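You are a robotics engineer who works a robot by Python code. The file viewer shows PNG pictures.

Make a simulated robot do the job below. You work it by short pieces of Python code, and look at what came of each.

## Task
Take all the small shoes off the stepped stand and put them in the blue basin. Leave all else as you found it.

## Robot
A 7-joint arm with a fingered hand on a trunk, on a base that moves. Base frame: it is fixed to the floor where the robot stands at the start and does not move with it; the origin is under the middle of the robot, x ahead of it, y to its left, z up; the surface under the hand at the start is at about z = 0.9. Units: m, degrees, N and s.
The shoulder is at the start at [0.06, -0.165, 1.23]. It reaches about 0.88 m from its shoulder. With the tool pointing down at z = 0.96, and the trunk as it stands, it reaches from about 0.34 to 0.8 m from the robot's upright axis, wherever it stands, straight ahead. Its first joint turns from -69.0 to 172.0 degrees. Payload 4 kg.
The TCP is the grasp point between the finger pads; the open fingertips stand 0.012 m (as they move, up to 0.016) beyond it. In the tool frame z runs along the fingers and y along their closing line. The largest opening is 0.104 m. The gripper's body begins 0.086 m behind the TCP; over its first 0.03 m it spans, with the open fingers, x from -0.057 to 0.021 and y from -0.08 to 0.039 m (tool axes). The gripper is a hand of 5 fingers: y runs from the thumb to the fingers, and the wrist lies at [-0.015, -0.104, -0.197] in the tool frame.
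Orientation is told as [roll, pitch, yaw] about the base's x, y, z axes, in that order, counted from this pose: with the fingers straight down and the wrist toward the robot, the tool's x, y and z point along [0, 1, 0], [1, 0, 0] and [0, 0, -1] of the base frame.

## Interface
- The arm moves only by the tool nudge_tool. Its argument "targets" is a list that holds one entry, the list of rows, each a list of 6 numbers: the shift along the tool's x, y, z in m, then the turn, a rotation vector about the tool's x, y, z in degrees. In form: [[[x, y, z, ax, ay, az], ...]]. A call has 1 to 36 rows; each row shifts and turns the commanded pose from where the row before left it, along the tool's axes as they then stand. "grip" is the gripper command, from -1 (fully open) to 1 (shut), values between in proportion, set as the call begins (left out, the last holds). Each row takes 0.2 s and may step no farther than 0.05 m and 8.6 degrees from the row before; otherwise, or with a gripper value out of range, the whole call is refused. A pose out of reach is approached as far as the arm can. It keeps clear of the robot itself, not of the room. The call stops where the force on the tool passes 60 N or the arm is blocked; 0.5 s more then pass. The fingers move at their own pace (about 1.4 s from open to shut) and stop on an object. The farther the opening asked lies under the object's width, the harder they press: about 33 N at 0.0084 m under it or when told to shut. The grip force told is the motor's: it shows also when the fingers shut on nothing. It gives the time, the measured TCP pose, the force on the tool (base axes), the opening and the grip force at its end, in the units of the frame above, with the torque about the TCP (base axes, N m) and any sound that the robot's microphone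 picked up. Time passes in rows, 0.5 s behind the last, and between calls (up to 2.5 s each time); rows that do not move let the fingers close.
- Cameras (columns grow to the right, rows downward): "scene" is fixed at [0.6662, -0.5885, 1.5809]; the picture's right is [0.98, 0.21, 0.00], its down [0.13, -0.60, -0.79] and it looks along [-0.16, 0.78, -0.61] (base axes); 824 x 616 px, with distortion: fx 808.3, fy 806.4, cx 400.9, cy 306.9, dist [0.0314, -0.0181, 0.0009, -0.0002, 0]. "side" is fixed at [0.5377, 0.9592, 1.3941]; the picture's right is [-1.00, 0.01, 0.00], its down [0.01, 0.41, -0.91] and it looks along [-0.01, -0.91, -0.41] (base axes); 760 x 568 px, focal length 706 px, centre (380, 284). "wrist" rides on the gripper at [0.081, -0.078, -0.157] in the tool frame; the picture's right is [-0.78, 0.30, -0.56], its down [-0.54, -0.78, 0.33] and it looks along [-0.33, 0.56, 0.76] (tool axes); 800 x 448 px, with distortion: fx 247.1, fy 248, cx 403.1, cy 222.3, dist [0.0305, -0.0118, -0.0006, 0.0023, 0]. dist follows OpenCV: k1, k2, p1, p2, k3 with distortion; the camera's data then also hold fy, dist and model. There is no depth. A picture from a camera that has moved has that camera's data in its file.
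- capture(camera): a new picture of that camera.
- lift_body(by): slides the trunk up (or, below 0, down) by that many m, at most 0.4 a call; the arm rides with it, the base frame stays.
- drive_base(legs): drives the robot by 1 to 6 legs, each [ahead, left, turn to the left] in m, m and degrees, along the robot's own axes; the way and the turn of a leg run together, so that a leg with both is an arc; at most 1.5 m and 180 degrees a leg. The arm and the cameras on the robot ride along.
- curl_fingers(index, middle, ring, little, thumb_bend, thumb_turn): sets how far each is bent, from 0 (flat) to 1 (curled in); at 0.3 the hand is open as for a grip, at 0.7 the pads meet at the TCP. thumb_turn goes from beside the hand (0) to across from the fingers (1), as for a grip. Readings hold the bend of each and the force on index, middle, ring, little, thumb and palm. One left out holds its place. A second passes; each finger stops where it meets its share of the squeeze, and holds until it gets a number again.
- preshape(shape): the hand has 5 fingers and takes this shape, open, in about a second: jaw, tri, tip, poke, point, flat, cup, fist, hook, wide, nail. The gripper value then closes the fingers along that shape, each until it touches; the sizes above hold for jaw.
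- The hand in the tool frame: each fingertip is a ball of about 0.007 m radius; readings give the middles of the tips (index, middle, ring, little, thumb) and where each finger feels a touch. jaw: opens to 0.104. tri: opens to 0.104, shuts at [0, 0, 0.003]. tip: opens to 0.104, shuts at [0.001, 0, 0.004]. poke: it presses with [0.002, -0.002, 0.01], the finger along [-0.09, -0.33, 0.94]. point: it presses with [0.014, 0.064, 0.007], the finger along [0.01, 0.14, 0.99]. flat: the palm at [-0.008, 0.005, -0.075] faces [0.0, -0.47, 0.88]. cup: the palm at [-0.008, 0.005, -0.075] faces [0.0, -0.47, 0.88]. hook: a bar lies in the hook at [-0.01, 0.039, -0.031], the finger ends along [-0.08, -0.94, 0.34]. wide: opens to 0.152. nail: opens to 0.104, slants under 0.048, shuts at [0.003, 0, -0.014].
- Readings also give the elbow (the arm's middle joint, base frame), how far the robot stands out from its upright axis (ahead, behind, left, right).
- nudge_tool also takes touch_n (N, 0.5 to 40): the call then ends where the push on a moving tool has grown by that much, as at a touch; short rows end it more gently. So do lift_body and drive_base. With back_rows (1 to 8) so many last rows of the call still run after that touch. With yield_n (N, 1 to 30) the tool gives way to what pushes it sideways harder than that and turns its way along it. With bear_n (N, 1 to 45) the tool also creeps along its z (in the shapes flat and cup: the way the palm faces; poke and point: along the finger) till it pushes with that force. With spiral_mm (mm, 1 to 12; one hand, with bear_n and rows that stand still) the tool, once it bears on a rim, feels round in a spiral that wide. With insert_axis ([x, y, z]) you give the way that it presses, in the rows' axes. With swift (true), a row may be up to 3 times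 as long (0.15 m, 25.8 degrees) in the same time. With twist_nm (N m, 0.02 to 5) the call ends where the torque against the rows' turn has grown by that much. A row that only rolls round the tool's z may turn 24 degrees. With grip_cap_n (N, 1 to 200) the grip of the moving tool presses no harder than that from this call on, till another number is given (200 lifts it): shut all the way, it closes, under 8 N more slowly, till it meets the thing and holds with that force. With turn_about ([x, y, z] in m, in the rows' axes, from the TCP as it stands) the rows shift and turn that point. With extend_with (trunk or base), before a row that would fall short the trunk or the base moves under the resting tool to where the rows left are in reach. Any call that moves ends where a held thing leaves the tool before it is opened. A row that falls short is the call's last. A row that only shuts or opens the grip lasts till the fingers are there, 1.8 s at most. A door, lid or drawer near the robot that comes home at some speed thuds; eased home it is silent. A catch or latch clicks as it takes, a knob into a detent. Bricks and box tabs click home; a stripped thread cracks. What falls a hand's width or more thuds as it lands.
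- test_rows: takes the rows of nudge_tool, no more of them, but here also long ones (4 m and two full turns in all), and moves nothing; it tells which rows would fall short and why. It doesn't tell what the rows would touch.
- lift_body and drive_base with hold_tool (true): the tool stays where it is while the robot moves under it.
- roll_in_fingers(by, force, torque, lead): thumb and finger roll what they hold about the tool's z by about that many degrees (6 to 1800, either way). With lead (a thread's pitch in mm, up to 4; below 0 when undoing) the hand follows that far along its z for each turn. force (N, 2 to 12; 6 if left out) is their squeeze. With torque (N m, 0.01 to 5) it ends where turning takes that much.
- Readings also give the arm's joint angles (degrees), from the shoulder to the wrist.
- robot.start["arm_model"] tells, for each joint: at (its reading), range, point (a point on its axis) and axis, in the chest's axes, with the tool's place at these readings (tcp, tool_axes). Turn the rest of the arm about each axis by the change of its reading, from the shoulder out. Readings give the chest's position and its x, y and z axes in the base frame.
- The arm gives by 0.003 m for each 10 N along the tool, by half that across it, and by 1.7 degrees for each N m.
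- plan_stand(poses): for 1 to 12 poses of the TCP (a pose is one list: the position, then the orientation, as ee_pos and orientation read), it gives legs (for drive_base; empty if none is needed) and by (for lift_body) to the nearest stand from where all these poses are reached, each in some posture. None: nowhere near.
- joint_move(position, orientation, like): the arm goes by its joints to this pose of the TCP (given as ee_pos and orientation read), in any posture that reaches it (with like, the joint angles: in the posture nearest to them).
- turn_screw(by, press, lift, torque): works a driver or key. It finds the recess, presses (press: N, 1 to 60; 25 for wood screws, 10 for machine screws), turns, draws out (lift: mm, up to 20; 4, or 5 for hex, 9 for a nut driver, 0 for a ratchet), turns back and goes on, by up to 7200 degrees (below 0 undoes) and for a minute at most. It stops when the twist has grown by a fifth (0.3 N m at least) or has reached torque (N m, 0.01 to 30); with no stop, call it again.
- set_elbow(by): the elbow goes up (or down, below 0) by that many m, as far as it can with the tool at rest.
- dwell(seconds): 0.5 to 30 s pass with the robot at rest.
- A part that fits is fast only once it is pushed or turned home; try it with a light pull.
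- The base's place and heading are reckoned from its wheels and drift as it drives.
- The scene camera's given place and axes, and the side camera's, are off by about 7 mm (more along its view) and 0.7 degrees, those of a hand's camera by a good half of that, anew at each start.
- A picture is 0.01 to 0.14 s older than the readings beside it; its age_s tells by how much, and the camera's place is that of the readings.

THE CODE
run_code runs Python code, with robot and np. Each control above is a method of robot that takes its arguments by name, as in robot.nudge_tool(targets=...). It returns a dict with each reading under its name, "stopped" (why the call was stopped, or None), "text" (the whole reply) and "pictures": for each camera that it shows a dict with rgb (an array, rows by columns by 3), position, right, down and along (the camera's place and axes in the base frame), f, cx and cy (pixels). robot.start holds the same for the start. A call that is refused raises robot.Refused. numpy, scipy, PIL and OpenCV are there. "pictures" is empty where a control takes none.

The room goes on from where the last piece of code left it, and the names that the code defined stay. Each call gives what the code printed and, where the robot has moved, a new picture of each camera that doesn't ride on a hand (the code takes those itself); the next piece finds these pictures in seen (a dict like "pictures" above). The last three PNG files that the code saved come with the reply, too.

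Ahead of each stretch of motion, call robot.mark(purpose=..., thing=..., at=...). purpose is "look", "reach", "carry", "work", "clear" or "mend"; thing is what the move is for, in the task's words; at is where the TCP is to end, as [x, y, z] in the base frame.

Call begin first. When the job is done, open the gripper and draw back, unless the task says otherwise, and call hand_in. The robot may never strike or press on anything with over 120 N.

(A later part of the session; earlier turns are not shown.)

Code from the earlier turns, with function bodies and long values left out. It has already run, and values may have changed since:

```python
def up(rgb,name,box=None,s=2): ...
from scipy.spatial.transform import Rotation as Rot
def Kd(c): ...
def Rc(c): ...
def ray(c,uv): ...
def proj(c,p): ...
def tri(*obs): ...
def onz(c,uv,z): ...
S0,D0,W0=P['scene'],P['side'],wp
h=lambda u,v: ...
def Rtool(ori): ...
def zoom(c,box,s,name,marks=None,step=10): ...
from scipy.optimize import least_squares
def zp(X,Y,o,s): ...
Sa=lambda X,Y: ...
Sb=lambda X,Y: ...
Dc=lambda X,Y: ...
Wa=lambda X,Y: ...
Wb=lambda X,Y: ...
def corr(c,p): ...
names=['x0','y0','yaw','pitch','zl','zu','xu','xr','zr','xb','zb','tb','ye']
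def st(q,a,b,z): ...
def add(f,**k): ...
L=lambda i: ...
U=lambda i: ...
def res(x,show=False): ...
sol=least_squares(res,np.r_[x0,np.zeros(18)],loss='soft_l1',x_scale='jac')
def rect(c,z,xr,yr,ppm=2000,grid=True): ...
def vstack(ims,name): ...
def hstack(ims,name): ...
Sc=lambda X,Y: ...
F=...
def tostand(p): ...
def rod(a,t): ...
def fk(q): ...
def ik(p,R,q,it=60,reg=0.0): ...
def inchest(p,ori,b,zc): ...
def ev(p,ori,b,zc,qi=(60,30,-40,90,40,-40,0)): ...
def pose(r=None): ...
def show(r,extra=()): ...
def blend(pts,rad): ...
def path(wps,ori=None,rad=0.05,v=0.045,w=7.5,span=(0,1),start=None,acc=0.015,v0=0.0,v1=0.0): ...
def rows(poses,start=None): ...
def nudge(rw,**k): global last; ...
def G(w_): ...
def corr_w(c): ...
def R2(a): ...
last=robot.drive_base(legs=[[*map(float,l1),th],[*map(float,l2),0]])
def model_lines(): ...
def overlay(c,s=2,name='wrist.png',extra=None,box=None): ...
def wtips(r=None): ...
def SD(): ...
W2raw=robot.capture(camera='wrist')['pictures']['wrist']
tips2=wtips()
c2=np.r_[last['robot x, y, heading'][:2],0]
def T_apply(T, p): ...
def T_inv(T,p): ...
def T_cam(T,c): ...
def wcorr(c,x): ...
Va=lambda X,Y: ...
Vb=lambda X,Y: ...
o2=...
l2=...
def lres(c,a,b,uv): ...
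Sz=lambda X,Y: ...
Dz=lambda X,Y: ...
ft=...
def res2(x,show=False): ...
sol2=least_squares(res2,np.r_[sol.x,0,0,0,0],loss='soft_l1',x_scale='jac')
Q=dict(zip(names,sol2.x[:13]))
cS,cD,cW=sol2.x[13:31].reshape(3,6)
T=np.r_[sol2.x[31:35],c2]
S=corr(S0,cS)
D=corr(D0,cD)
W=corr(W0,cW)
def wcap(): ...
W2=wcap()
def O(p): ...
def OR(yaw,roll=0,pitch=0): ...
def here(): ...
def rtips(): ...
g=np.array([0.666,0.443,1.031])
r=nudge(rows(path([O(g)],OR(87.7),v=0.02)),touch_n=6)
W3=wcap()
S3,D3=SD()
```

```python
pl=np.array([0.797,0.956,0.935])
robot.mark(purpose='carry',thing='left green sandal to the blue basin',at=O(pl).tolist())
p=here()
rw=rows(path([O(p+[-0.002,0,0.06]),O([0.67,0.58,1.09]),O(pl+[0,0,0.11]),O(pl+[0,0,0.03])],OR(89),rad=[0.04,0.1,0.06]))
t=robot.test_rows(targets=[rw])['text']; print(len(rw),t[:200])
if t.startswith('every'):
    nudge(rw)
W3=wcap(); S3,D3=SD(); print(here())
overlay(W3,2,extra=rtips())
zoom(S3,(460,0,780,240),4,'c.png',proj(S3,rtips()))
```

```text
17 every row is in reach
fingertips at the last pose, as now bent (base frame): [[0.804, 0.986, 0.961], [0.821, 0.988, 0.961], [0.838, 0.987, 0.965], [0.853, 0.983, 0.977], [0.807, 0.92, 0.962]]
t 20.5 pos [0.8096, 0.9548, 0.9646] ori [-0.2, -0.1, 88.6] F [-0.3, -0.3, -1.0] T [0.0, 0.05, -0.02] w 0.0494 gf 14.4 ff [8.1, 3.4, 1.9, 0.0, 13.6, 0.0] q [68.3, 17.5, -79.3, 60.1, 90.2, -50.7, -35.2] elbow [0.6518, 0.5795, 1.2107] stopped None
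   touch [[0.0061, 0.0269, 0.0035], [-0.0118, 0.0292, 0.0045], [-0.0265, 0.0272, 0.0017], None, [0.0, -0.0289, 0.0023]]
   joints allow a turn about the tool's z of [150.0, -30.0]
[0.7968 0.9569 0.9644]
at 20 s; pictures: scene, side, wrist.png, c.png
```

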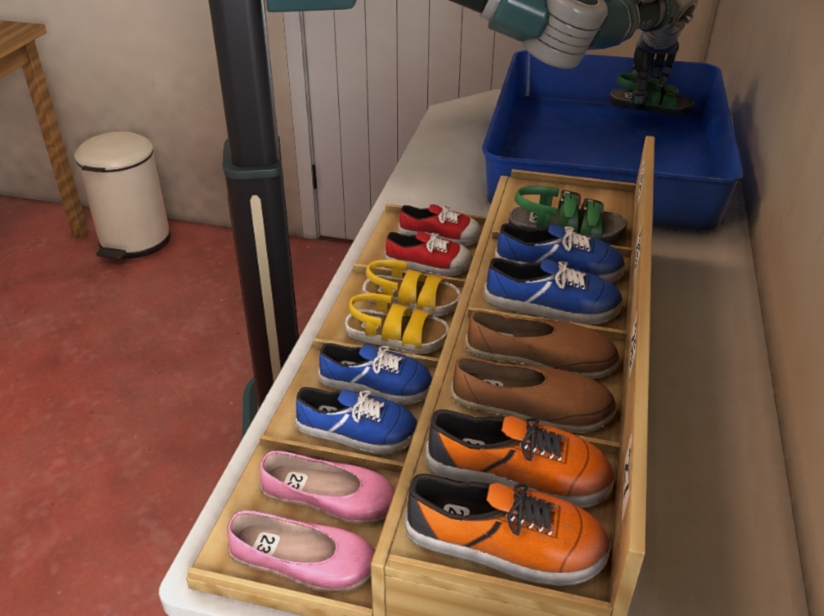

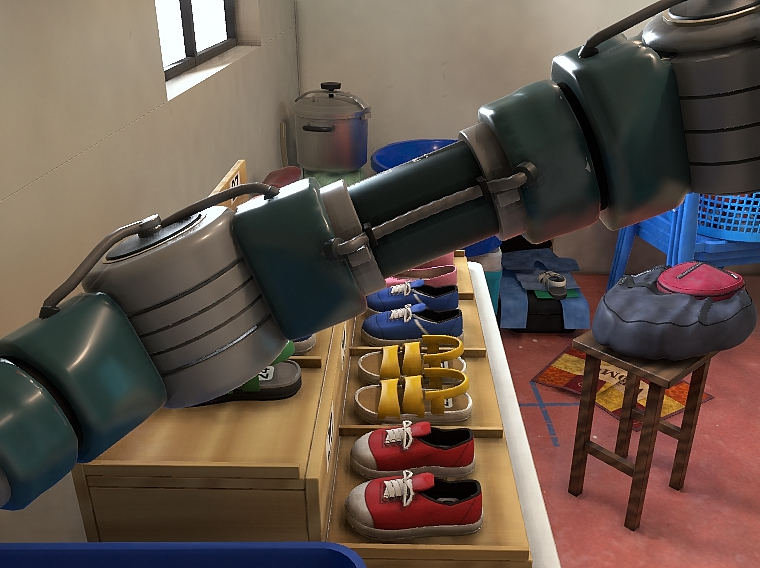

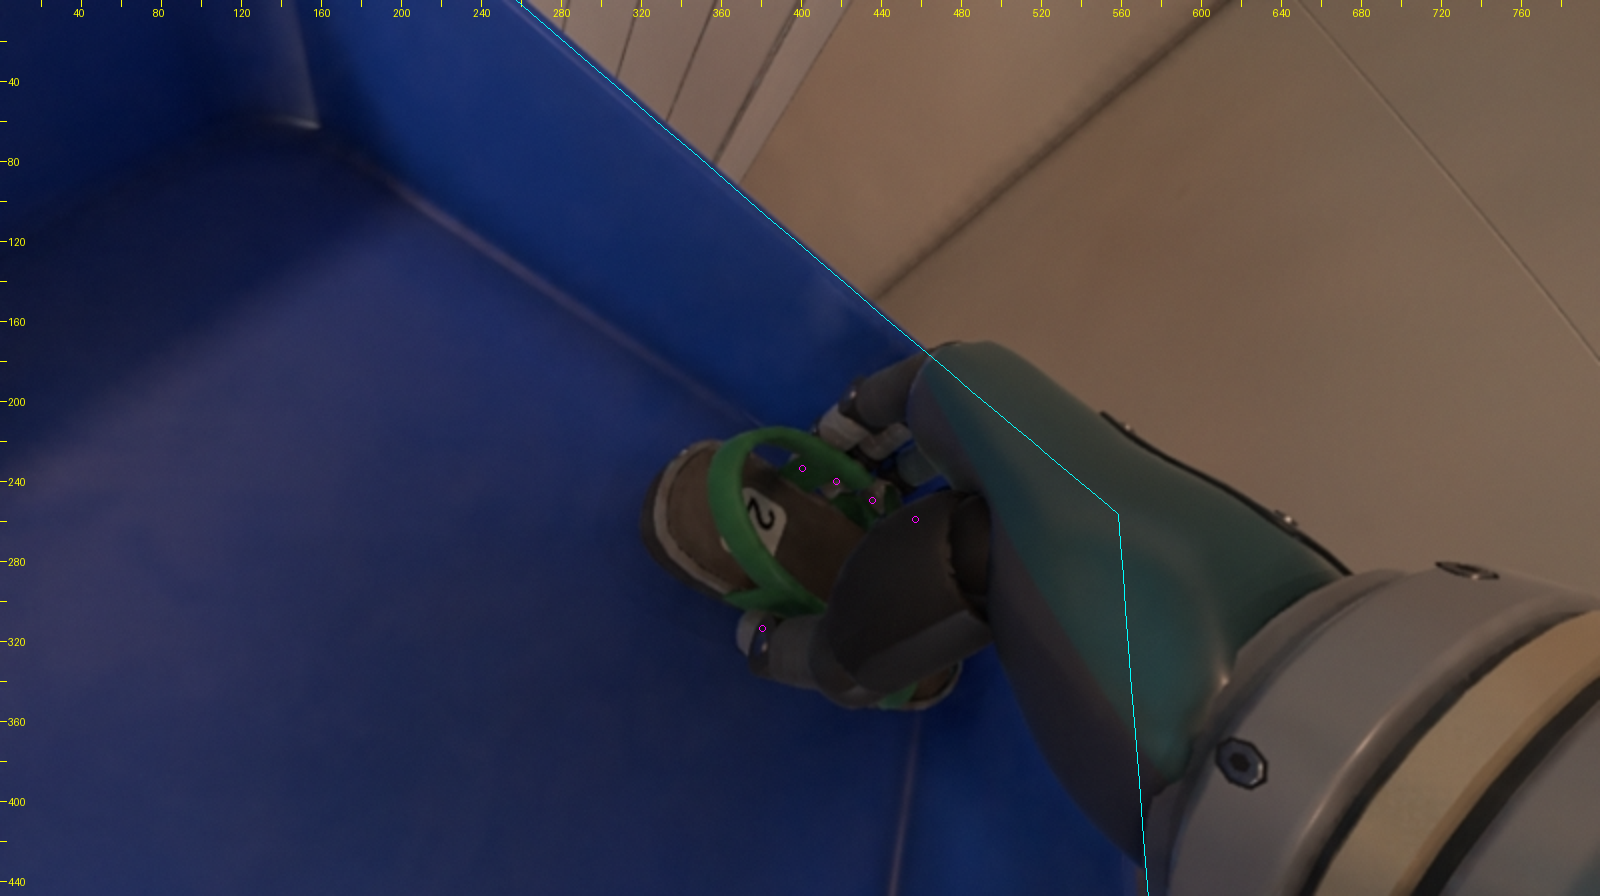

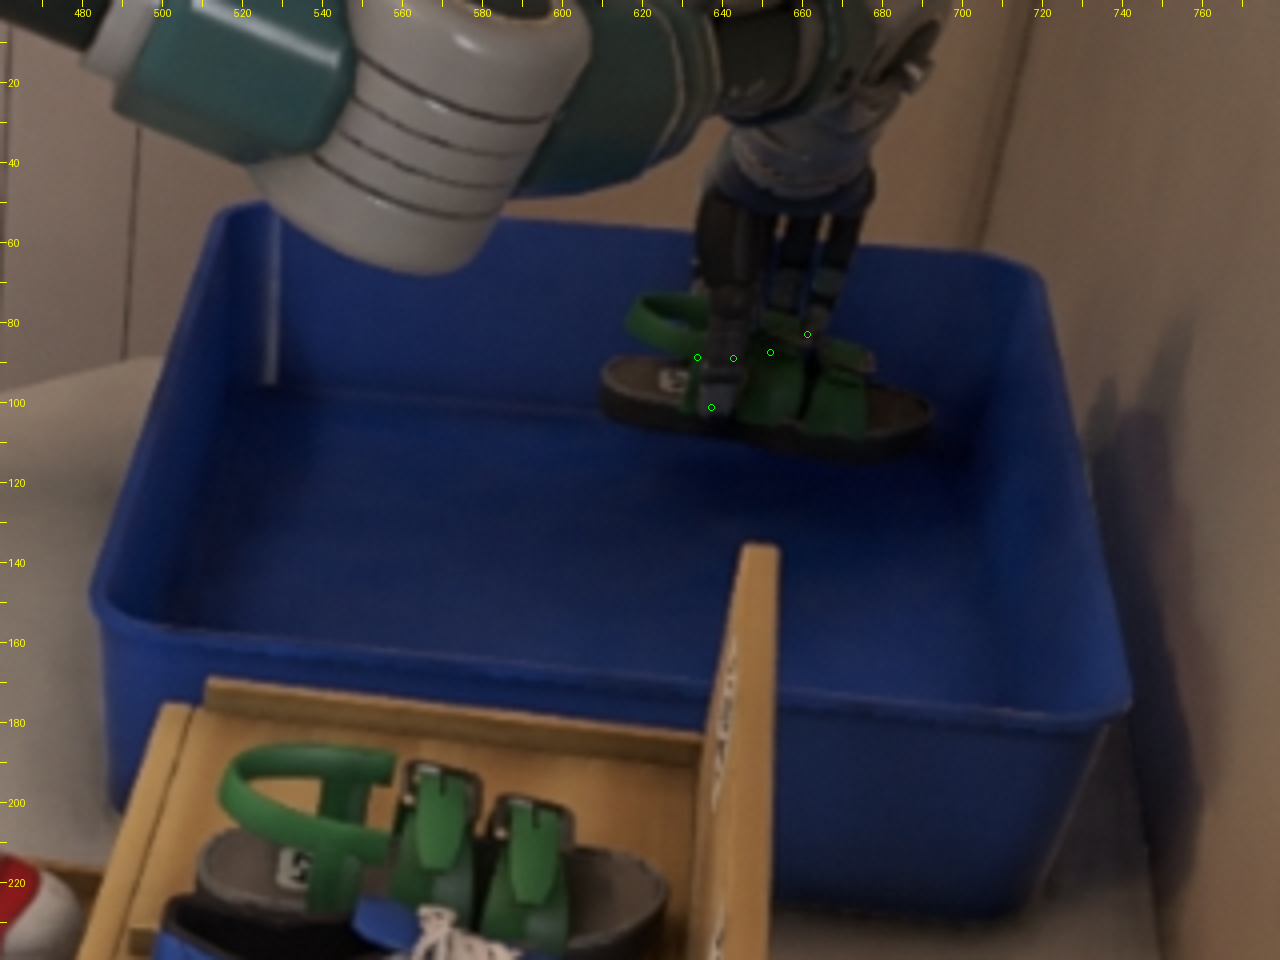

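```python
print([onz(W3,h(*p),0.912)[:2] for p in [(400,195),(740,408),(915,715),(893,890),(200,135),(20,240)]])
r=nudge(rows(path([O([0.801,0.958,0.922])],OR(89),v=0.01)),touch_n=3)
print(here())
```

```text
[array([0.6121, 1.0224]), array([0.7695, 1.0285]), array([0.9183, 0.9316]), array([0.9198, 0.8642]), array([0.5656, 0.9981]), array([0.567 , 0.9401])]
t 22.9 pos [0.8146, 0.9555, 0.9287] ori [-0.1, -0.2, 88.6] F [0.1, 0.2, 0.7] T [0.07, -0.01, 0.04] w 0.0498 gf 14.0 ff [7.5, 3.8, 2.4, 0.2, 13.7, 0.0] q [65.0, 14.8, -77.9, 53.6, 90.9, -49.2, -41.1] elbow [0.6411, 0.5933, 1.1932] stopped stopped in row 5: the force on the tool changed by as much as was asked; the commanded pose now lies on the row's line, as far along as the tool got
   touch [[0.0054, 0.0259, 0.0043], [-0.0118, 0.0277, 0.0038], [-0.0272, 0.0281, 0.0021], None, [0.0008, -0.029, 0.0023]]
   joints allow a turn about the tool's z of [140.0, -30.0]
   stopped in row 5 the force on the tool changed by as much as was asked; the commanded pose now lies on the row's line, as far along as the tool got
[0.8018 0.9576 0.9285]
at 23 s; pictures: scene, side
```

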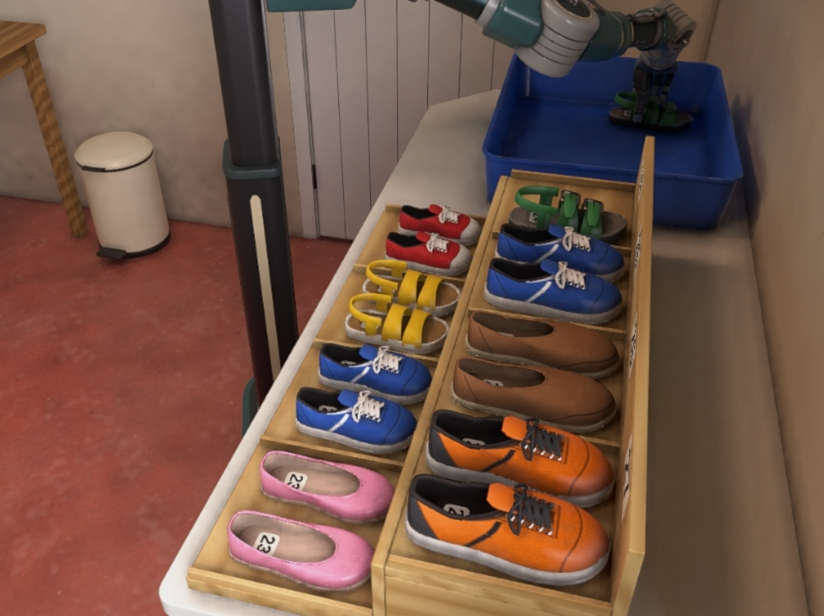

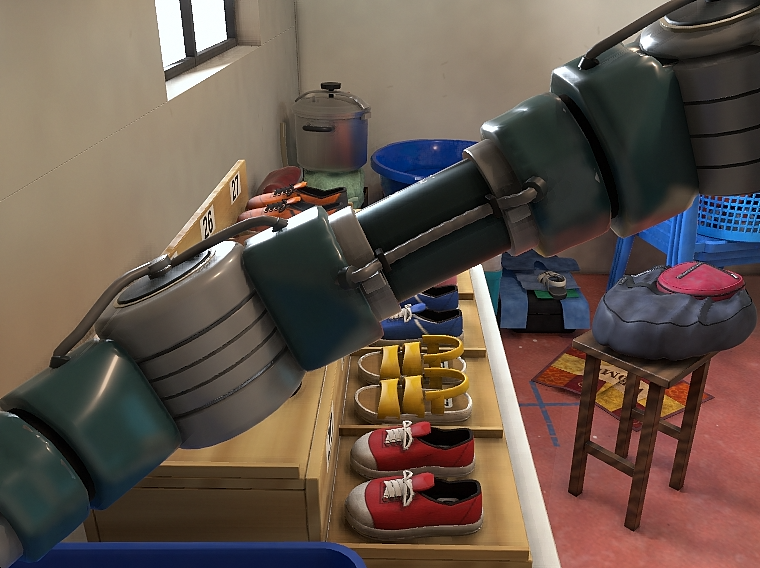

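```python
def show(r,extra=()):
    print('t',r['t'],'at',T_apply(T,r['ee_pos']),'ori',r['orientation'],'F',r['wrist_force'],'w',r['grip_width'],'gf',r['grasp_force'],'ff',r['finger forces'],'q',np.round(r['joint angles']).astype(int).tolist(),'elb',np.round(r['elbow'],2),'stop:',(r['stopped'] or '')[:70])
    for k in r:
        if k not in robot.start and not k.startswith(('stopped','joints allow','touch','mean force')): print('  ',k,r[k])
    for k in extra: print('  ',k,r[k])
def go(wps,yaw,rad=0.05,check=True,pitch=0,**k):
    pk={a:k.pop(a) for a in ('v','span','acc') if a in k}
    rw=rows(path([O(p) for p in wps],OR(yaw,0,pitch),rad=rad,**pk))
    if check:
        t=robot.test_rows(targets=[rw])['text']
        if not t.startswith('every'): raise RuntimeError(t)
    return nudge(rw,**k)
def release(thing,w_=0.068,up_=0.11):
    robot.mark(purpose='clear',thing=thing,at=O(here()+[0,0,up_]).tolist())
    nudge([[0]*6],grip=G(w_))
def look(z,x,y,half=(0.11,0.10)):
    global W3,S3,D3
    W3=wcap(); S3,D3=SD()
    hstack([rect(W3,z,(x-half[0],x+half[0]),(y-half[1],y+half[1]),3500),overlay(W3,1.7,None,extra=rtips(),box=(130,0,600,448))],'wrist.png')
release('left green sandal')
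g=np.array([0.663,0.361,1.031]); p=here()
robot.mark(purpose='reach',thing='right green sandal',at=O(g).tolist())
go([p+[0,-0.002,0.12],[0.67,0.58,1.10],g+[0,0,0.085],g+[0,0,0.05]],87.7,rad=[0.06,0.1,0.035],grip=G(0.070))
look(1.024,0.68,0.36)
```

```text
t 24.2 at [0.8014 0.9566 0.9285] ori [-0.1, -0.1, 88.5] F [0.6, -0.8, -0.5] w 0.0689 gf 0.1 ff [0.0, 0.0, 0.0, 0.0, 0.1, 0.0] q [65, 15, -78, 54, 91, -49, -41] elb [0.64 0.59 1.19] stop: 
t 29.1 at [0.6602 0.361  1.0809] ori [0.1, 0.4, 87.0] F [0.1, 0.3, 0.3] w 0.071 gf 0.0 ff [0.1, 0.0, 0.0, 0.0, 0.0, 0.0] q [65, 109, -81, 101, 133, -68, -88] elb [0.37 0.22 1.37] stop:
at 29 s; pictures: scene, side, wrist.png
```

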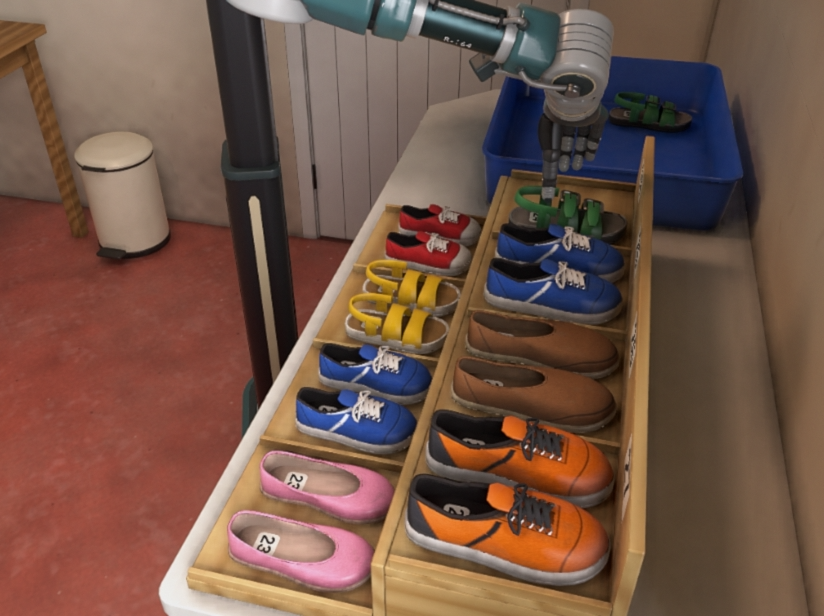

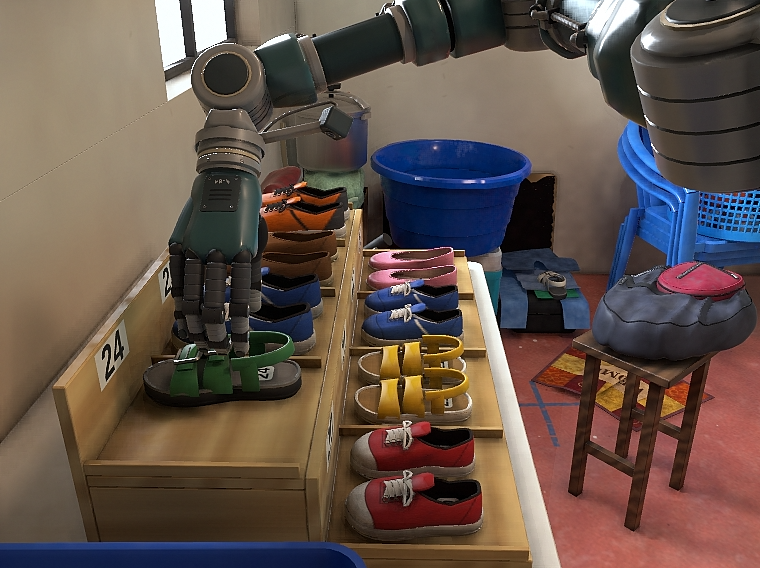

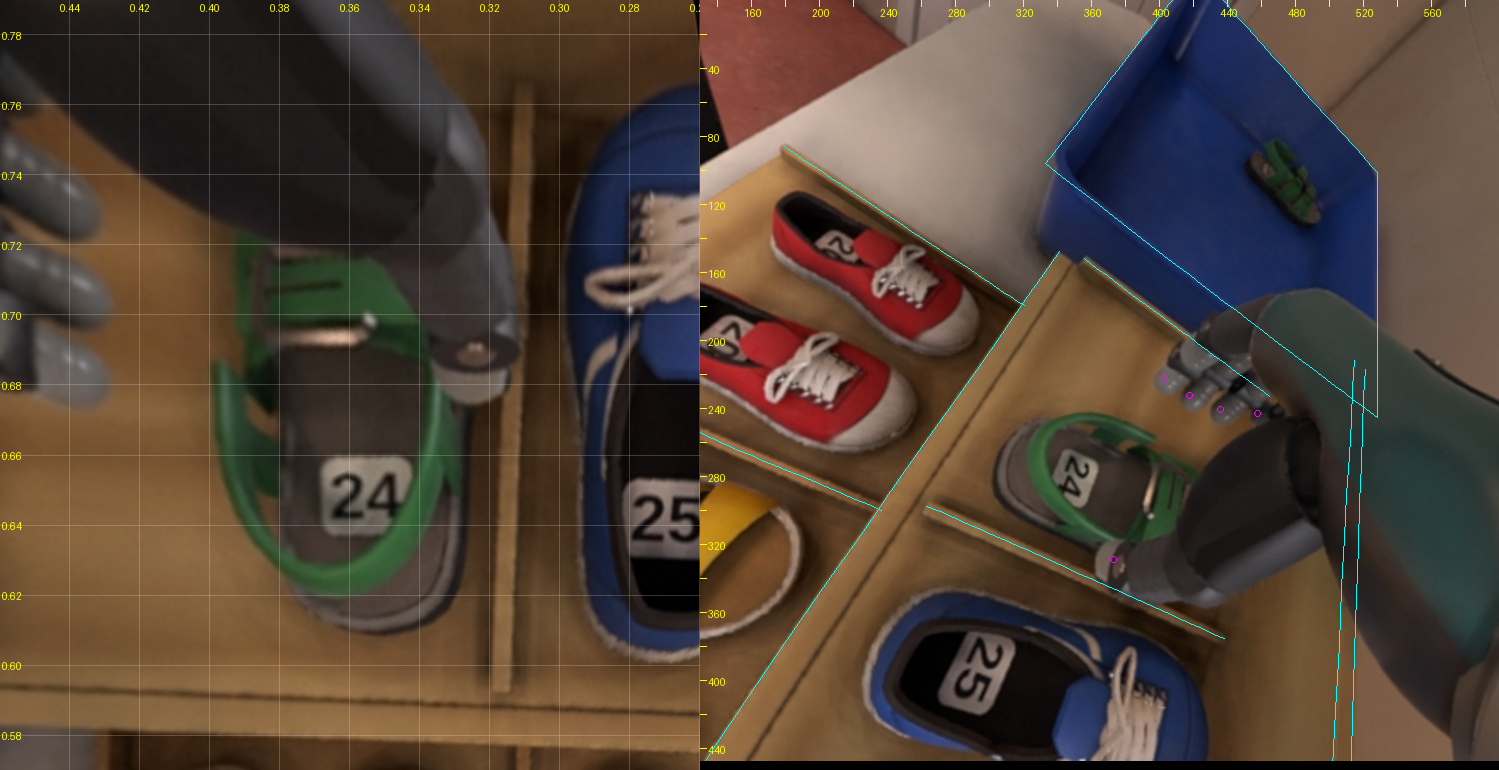

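```python
def grab(g,yaw=87.7,wmin=0.03,cap=14):
    r=go([g],yaw,v=0.02,touch_n=6,check=False)
    if r['stopped']: raise RuntimeError('touched on the way down')
    r=nudge([[0]*6]*2,grip=1,grip_cap_n=cap)
    print('touch',r.get('touch'))
    if r['grip_width']<wmin: raise RuntimeError('thin grip')
def carry(thing,via,pl,yaw=89,rad=None,above=0.018,over=0.10):
    pl=np.array(pl,float); robot.mark(purpose='carry',thing=thing+' to the blue basin',at=O(pl).tolist())
    w0=last['grip_width']
    wps=list(via)+[np.r_[pl[:2],max(pl[2]+over,1.05)],pl+[0,0,above]]
    r=go(wps,yaw,rad=rad or [0.04]+[0.1]*(len(via)-1)+[0.06])
    if r['stopped'] or abs(r['grip_width']-w0)>0.008: raise RuntimeError('carry')
def setdown(pl,yaw=89,deep=0.008,n=3):
    return go([np.array(pl)-[0,0,deep]],yaw,v=0.01,touch_n=n,check=False)
grab([0.662,0.3565,1.032])
p=here(); pl=[0.633,0.958,0.930]
carry('right green sandal',[p+[-0.002,0.003,0.06],[0.655,0.58,1.09]],pl)
setdown(pl)
W3=wcap(); overlay(W3,2,extra=rtips())
```

```text
t 31.5 at [0.6626 0.359  1.0316] ori [0.3, -0.1, 87.0] F [-0.7, 0.0, -0.1] w 0.071 gf 0.1 ff [0.0, 0.0, 0.0, 0.1, 0.0, 0.0] q [63, 105, -88, 97, 135, -63, -94] elb [0.39 0.22 1.36] stop: 
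t 33.0 at [0.6623 0.3587 1.0316] ori [0.3, -0.1, 87.0] F [0.0, -0.3, 0.2] w 0.0514 gf 13.4 ff [5.7, 3.0, 1.0, 0.2, 10.0, 0.0] q [63, 105, -88, 97, 135, -63, -94] elb [0.39 0.22 1.36] stop: 
touch [[0.0057, 0.0253, 0.0041], [-0.0106, 0.0287, 0.0052], [-0.0275, 0.0292, 0.0018], None, [0.0009, -0.0293, 0.0021]]
t 37.4 at [0.6332 0.9559 0.9488] ori [-0.3, 0.1, 88.6] F [-0.4, 0.0, -0.2] w 0.0496 gf 14.0 ff [7.6, 4.4, 1.3, 0.1, 13.5, 0.0] q [62, 25, -84, 96, 62, -49, 3] elb [0.63 0.53 1.18] stop: 
t 39.1 at [0.6315 0.9597 0.9307] ori [-0.2, 0.0, 88.6] F [-0.1, -0.2, -0.8] w 0.0496 gf 13.7 ff [8.4, 5.1, 1.0, 0.2, 14.1, 0.0] q [60, 24, -85, 93, 61, -48, 1] elb [0.63 0.54 1.17] stop: stopped in row 3: the force on the tool changed by as much as was aske
at 39 s; pictures: scene, side, wrist.png
```

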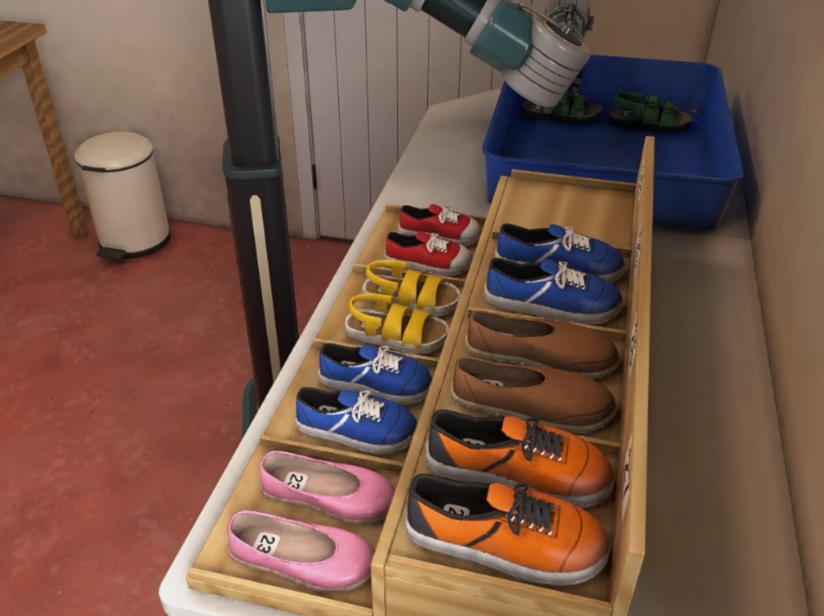

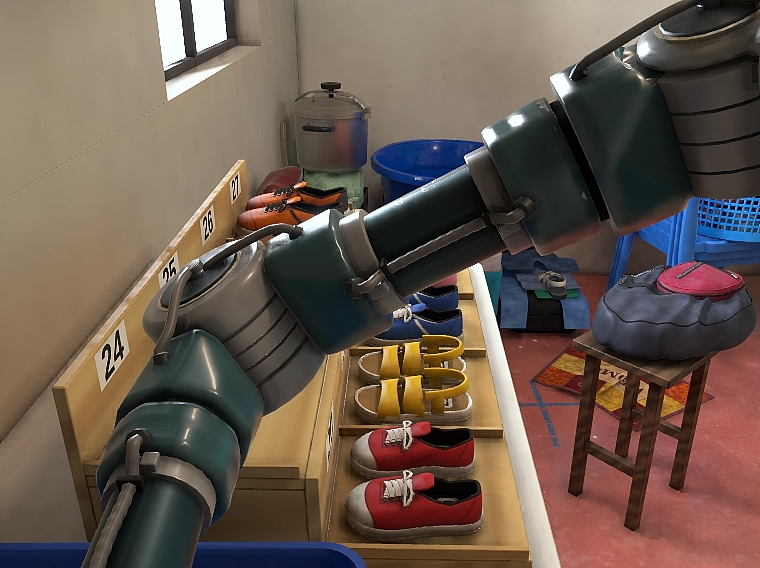

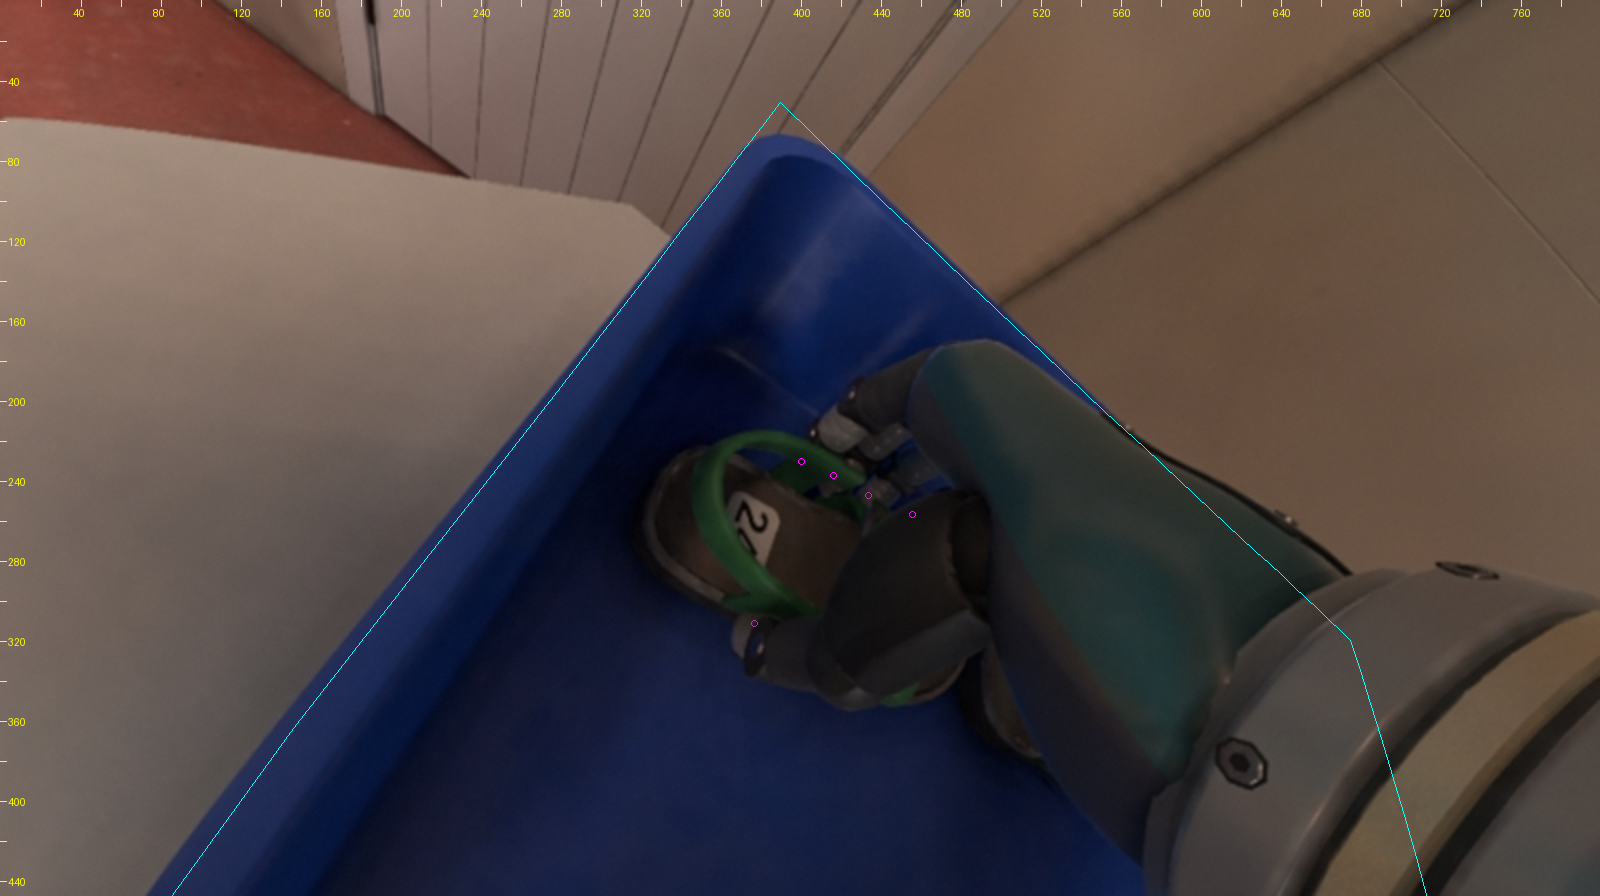

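```python
release('right green sandal')
g=np.array([0.664,0.269,1.031]); p=here()
robot.mark(purpose='reach',thing='left blue size 25 sneaker',at=O(g).tolist())
go([p+[0,-0.002,0.12],[0.655,0.58,1.10],g+[0,0,0.09],g+[0,0,0.05]],87.7,rad=[0.06,0.1,0.035],grip=G(0.068))
look(1.02,0.68,0.24)
```

```text
t 41.1 at [0.6316 0.9588 0.9296] ori [-0.1, -0.1, 88.5] F [-0.7, -0.5, -0.2] w 0.0679 gf 0.1 ff [0.1, 0.0, 0.0, 0.0, 0.1, 0.0] q [60, 24, -85, 94, 61, -48, 2] elb [0.63 0.53 1.17] stop: 
t 45.8 at [0.6648 0.2693 1.0807] ori [0.2, 0.1, 87.3] F [0.3, -0.6, 1.2] w 0.0679 gf 0.1 ff [0.0, 0.0, 0.0, 0.1, 0.1, 0.0] q [64, 108, -82, 83, 138, -79, -102] elb [0.37 0.22 1.36] stop:
at 46 s; pictures: scene, side, wrist.png
```

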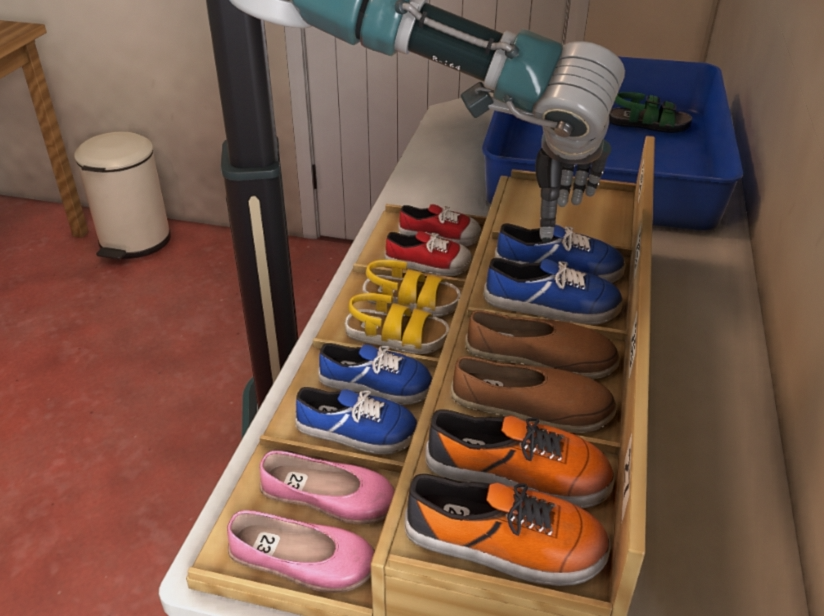

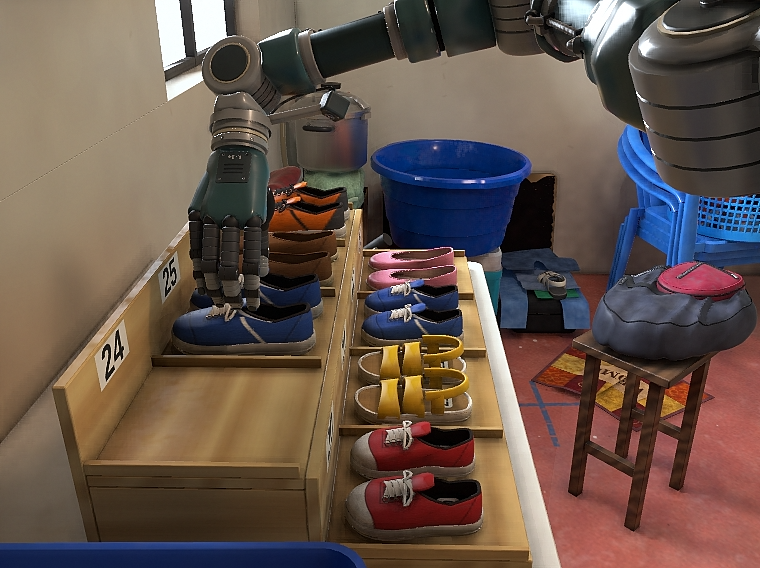

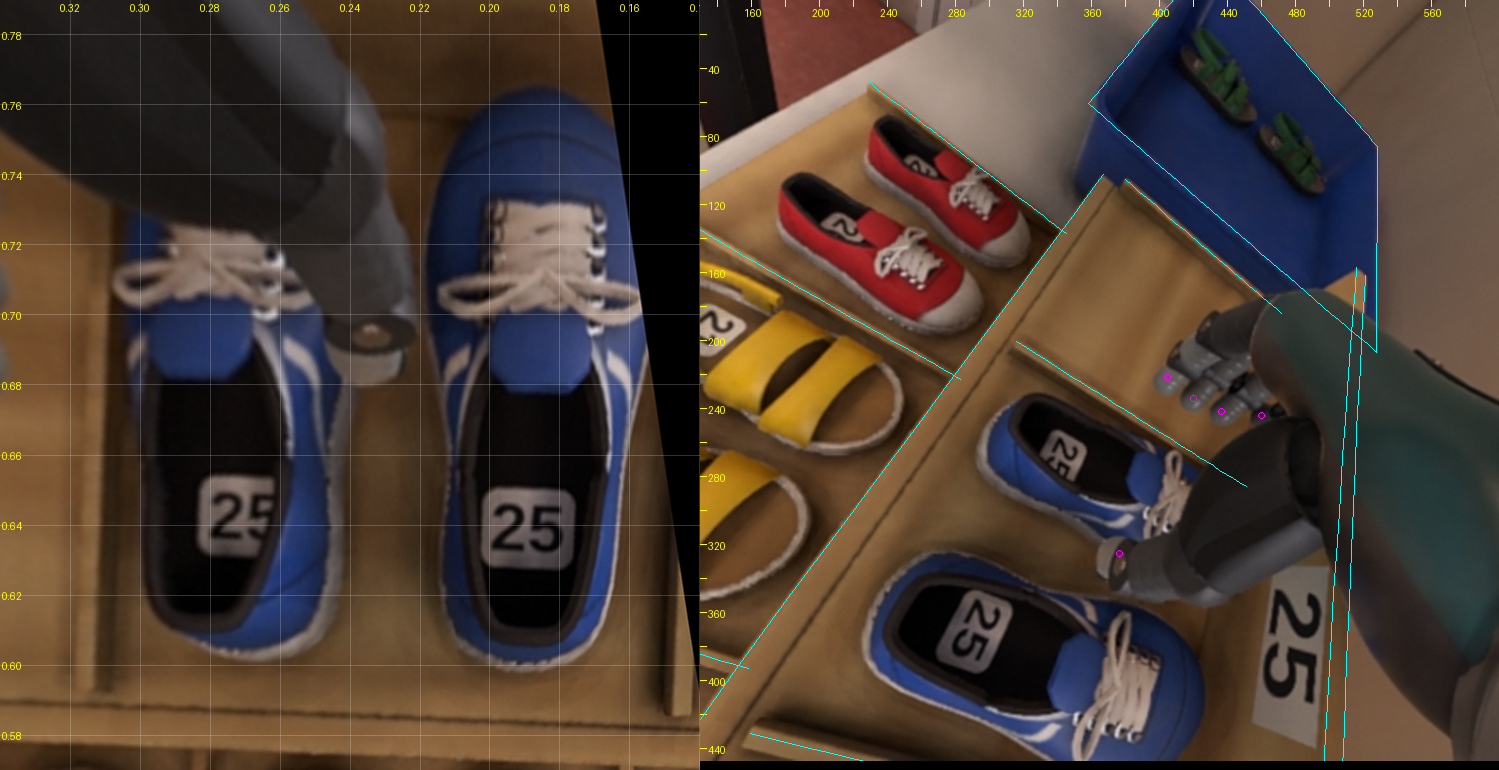

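```python
grab([0.664,0.269,1.031])
p=here(); pl=[0.812,0.876,0.929]
carry('left blue size 25 sneaker',[p+[-0.003,0,0.06],[0.665,0.56,1.09]],pl)
r=setdown(pl)
W4=wcap(); overlay(W4,1.5,'b.png',extra=rtips())
assert abs(here()[2]-pl[2])<0.006
release('left blue size 25 sneaker',0.064)
g=np.array([0.661,0.188,1.031]); p=here()
robot.mark(purpose='reach',thing='right blue size 25 sneaker',at=O(g).tolist())
go([p+[0,-0.002,0.125],[0.665,0.56,1.10],g+[0,0,0.09],g+[0,0,0.05]],87.7,rad=[0.06,0.1,0.035],grip=G(0.068))
look(1.02,0.68,0.16)
```

```text
t 48.8 at [0.6615 0.2683 1.0311] ori [0.2, 0.0, 87.1] F [0.0, 0.1, 0.6] w 0.0679 gf 0.1 ff [0.1, 0.0, 0.1, 0.1, 0.0, 0.0] q [63, 105, -89, 82, 140, -73, -108] elb [0.39 0.22 1.36] stop: 
t 50.5 at [0.661  0.2688 1.0315] ori [0.2, 0.0, 87.1] F [-1.2, 0.2, 0.7] w 0.0422 gf 13.9 ff [6.8, 4.2, 0.7, 0.6, 12.2, 0.0] q [63, 105, -89, 82, 140, -73, -107] elb [0.39 0.22 1.36] stop: 
touch [[0.0056, 0.0233, 0.0043], [-0.0128, 0.0247, 0.0049], [-0.0281, 0.0256, 0.001], [-0.0428, 0.0214, -0.0095], [0.0004, -0.0247, 0.0027]]
t 55.6 at [0.8159 0.8761 0.9475] ori [-0.1, -0.3, 88.2] F [0.2, 0.0, -0.2] w 0.0401 gf 14.4 ff [6.5, 4.2, 1.5, 0.0, 12.8, 0.1] q [65, 28, -77, 66, 93, -51, -42] elb [0.65 0.52 1.2 ] stop: 
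t 57.1 at [0.814  0.8753 0.9333] ori [-0.1, 0.3, 88.8] F [0.2, 0.5, -0.4] w 0.0393 gf 13.9 ff [6.4, 4.6, 1.4, 0.8, 13.5, 0.0] q [64, 27, -77, 64, 93, -51, -43] elb [0.64 0.52 1.19] stop: stopped in row 3: the force on the tool changed by as much as was aske
t 58.8 at [0.8137 0.8753 0.9332] ori [-0.1, 0.3, 88.8] F [-1.3, 0.0, 0.5] w 0.0666 gf 0.0 ff [0.0, 0.7, 0.1, 0.0, 0.0, 0.0] q [64, 27, -77, 64, 93, -51, -43] elb [0.64 0.52 1.19] stop: 
t 64.3 at [0.6572 0.1915 1.0788] ori [0.0, 0.0, 87.0] F [-0.4, 0.4, -0.1] w 0.071 gf 0.1 ff [0.0, 0.0, 0.0, 0.1, 0.0, 0.0] q [64, 105, -84, 66, 140, -88, -113] elb [0.39 0.22 1.36] stop:
at 64 s; pictures: scene, side, b.png, wrist.png
```

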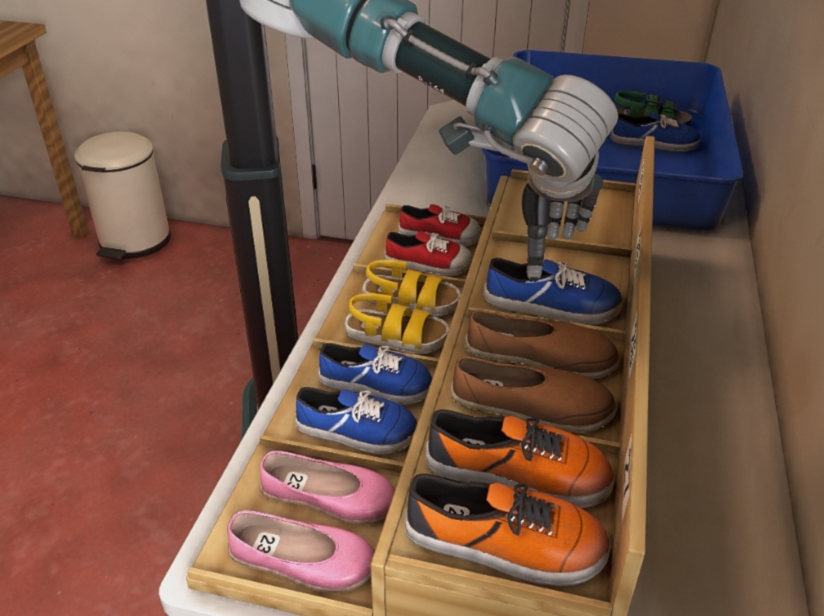

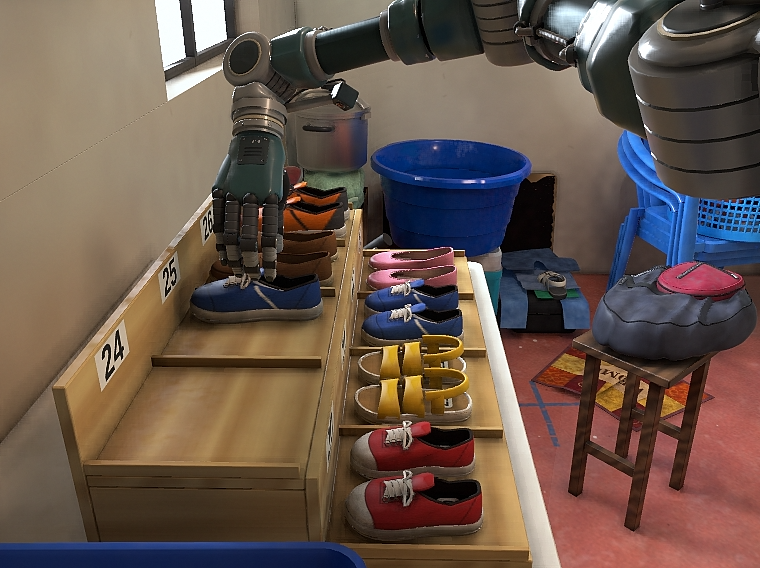

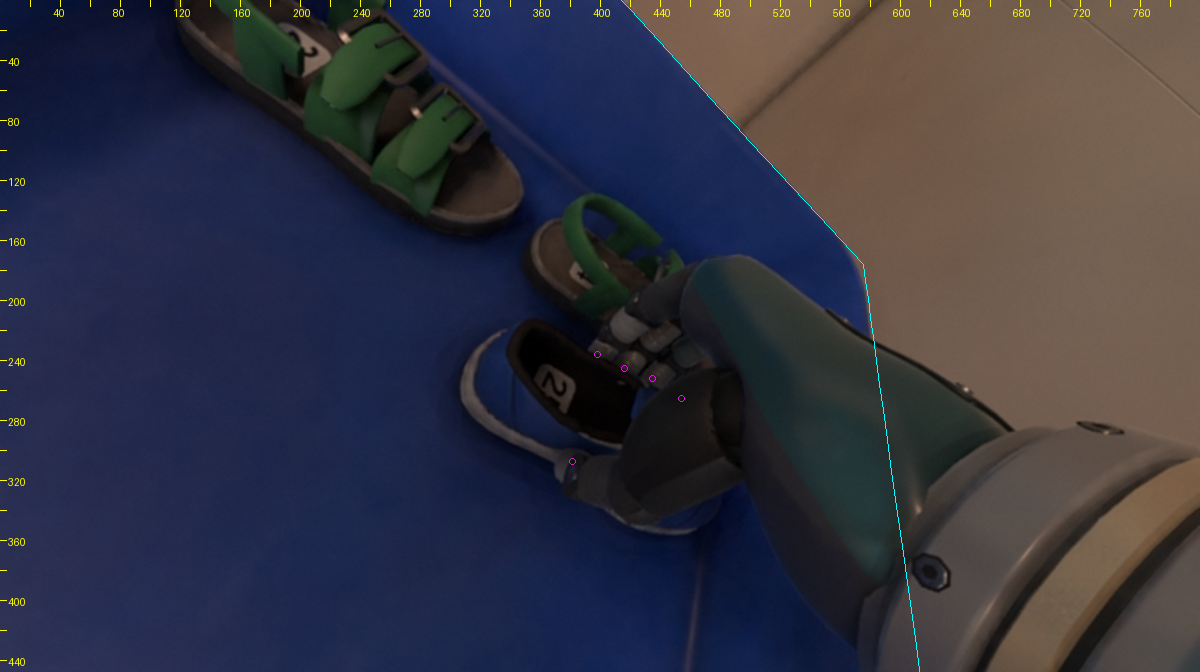

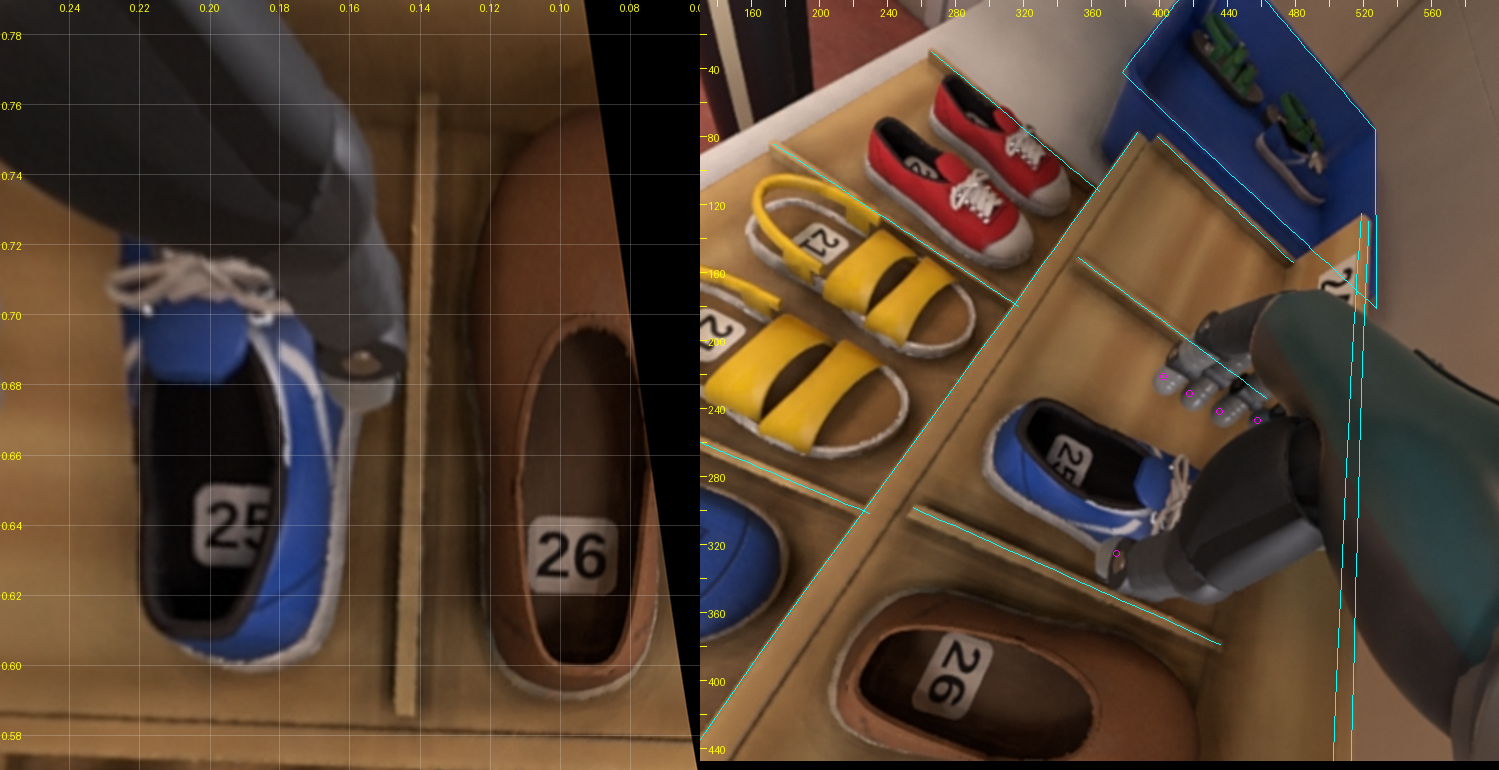

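```python
def grab(g,yaw=87.7,wmin=0.03,cap=11,w_=None):
    k={} if w_ is None else {'grip':G(w_)}
    r=go([g],yaw,v=0.02,touch_n=6,check=False,**k)
    if r['stopped']: raise RuntimeError('touched on the way down')
    r=nudge([[0]*6]*2,grip=1,grip_cap_n=cap)
    print('touch',r.get('touch'))
    if r['grip_width']<wmin: raise RuntimeError('thin grip')
grab([0.660,0.190,1.029],w_=0.066)
p=here(); pl=[0.640,0.876,0.927]
carry('right blue size 25 sneaker',[p+[-0.003,0.003,0.06],[0.655,0.56,1.09]],pl,above=0.022)
r=setdown(pl)
W4=wcap(); overlay(W4,1.5,'b.png',extra=rtips())
assert abs(here()[2]-pl[2])<0.008
release('right blue size 25 sneaker',0.064)
g=np.array([0.476,0.2765,0.944]); p=here()
robot.mark(purpose='reach',thing='left yellow sandal',at=O(g).tolist())
go([p+[0,-0.002,0.125],[0.63,0.56,1.07],[0.56,0.36,1.06],g+[0,0,0.10],g+[0,0,0.048]],87.7,rad=[0.06,0.1,0.05,0.035],grip=G(0.066))
look(0.932,0.49,0.24)
```

```text
t 66.6 at [0.6635 0.1866 1.0293] ori [0.0, 0.0, 87.0] F [0.1, 0.0, 0.3] w 0.0689 gf 0.1 ff [0.0, 0.1, 0.1, 0.1, 0.0, 0.0] q [63, 101, -92, 62, 144, -84, -120] elb [0.41 0.22 1.35] stop: 
t 68.3 at [0.6631 0.1869 1.0297] ori [-0.1, 0.0, 87.0] F [0.3, 0.4, 2.6] w 0.0444 gf 7.2 ff [2.2, 1.1, 0.0, 0.6, 4.4, 0.0] q [63, 101, -92, 62, 144, -84, -119] elb [0.41 0.22 1.35] stop: 
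touch [[0.0059, 0.0221, 0.0071], [-0.0121, 0.0246, 0.0048], None, [-0.0429, 0.0225, -0.0098], [0.0, -0.0272, 0.004]]
t 73.0 at [0.6374 0.8773 0.9519] ori [0.0, -0.1, 88.5] F [-0.2, -0.2, -1.5] w 0.042 gf 10.9 ff [6.5, 4.8, 0.6, 0.1, 11.5, 0.0] q [58, 38, -82, 106, 64, -49, -2] elb [0.62 0.45 1.18] stop: 
t 74.8 at [0.6396 0.8766 0.9315] ori [0.1, -0.1, 88.4] F [0.1, 0.3, 0.0] w 0.0423 gf 10.8 ff [5.7, 4.3, 0.7, 0.9, 11.5, 0.0] q [58, 37, -83, 103, 64, -46, -3] elb [0.62 0.46 1.18] stop: stopped in row 4: the force on the tool changed by as much as was aske
t 76.9 at [0.6384 0.8773 0.9312] ori [0.1, -0.2, 88.5] F [1.2, -0.8, 0.3] w 0.0654 gf 0.1 ff [0.0, 0.3, 0.0, 0.1, 0.1, 0.0] q [58, 37, -83, 103, 64, -46, -3] elb [0.62 0.46 1.18] stop: 
t 82.1 at [0.4775 0.2743 0.9936] ori [-0.1, 0.2, 87.3] F [0.2, 0.3, 0.5] w 0.0672 gf 0.1 ff [0.1, 0.0, 0.0, 0.0, 0.0, 0.0] q [71, 130, -111, 105, 135, -63, -118] elb [0.24 0.23 1.39] stop:
at 82 s; pictures: scene, side, b.png, wrist.png
```

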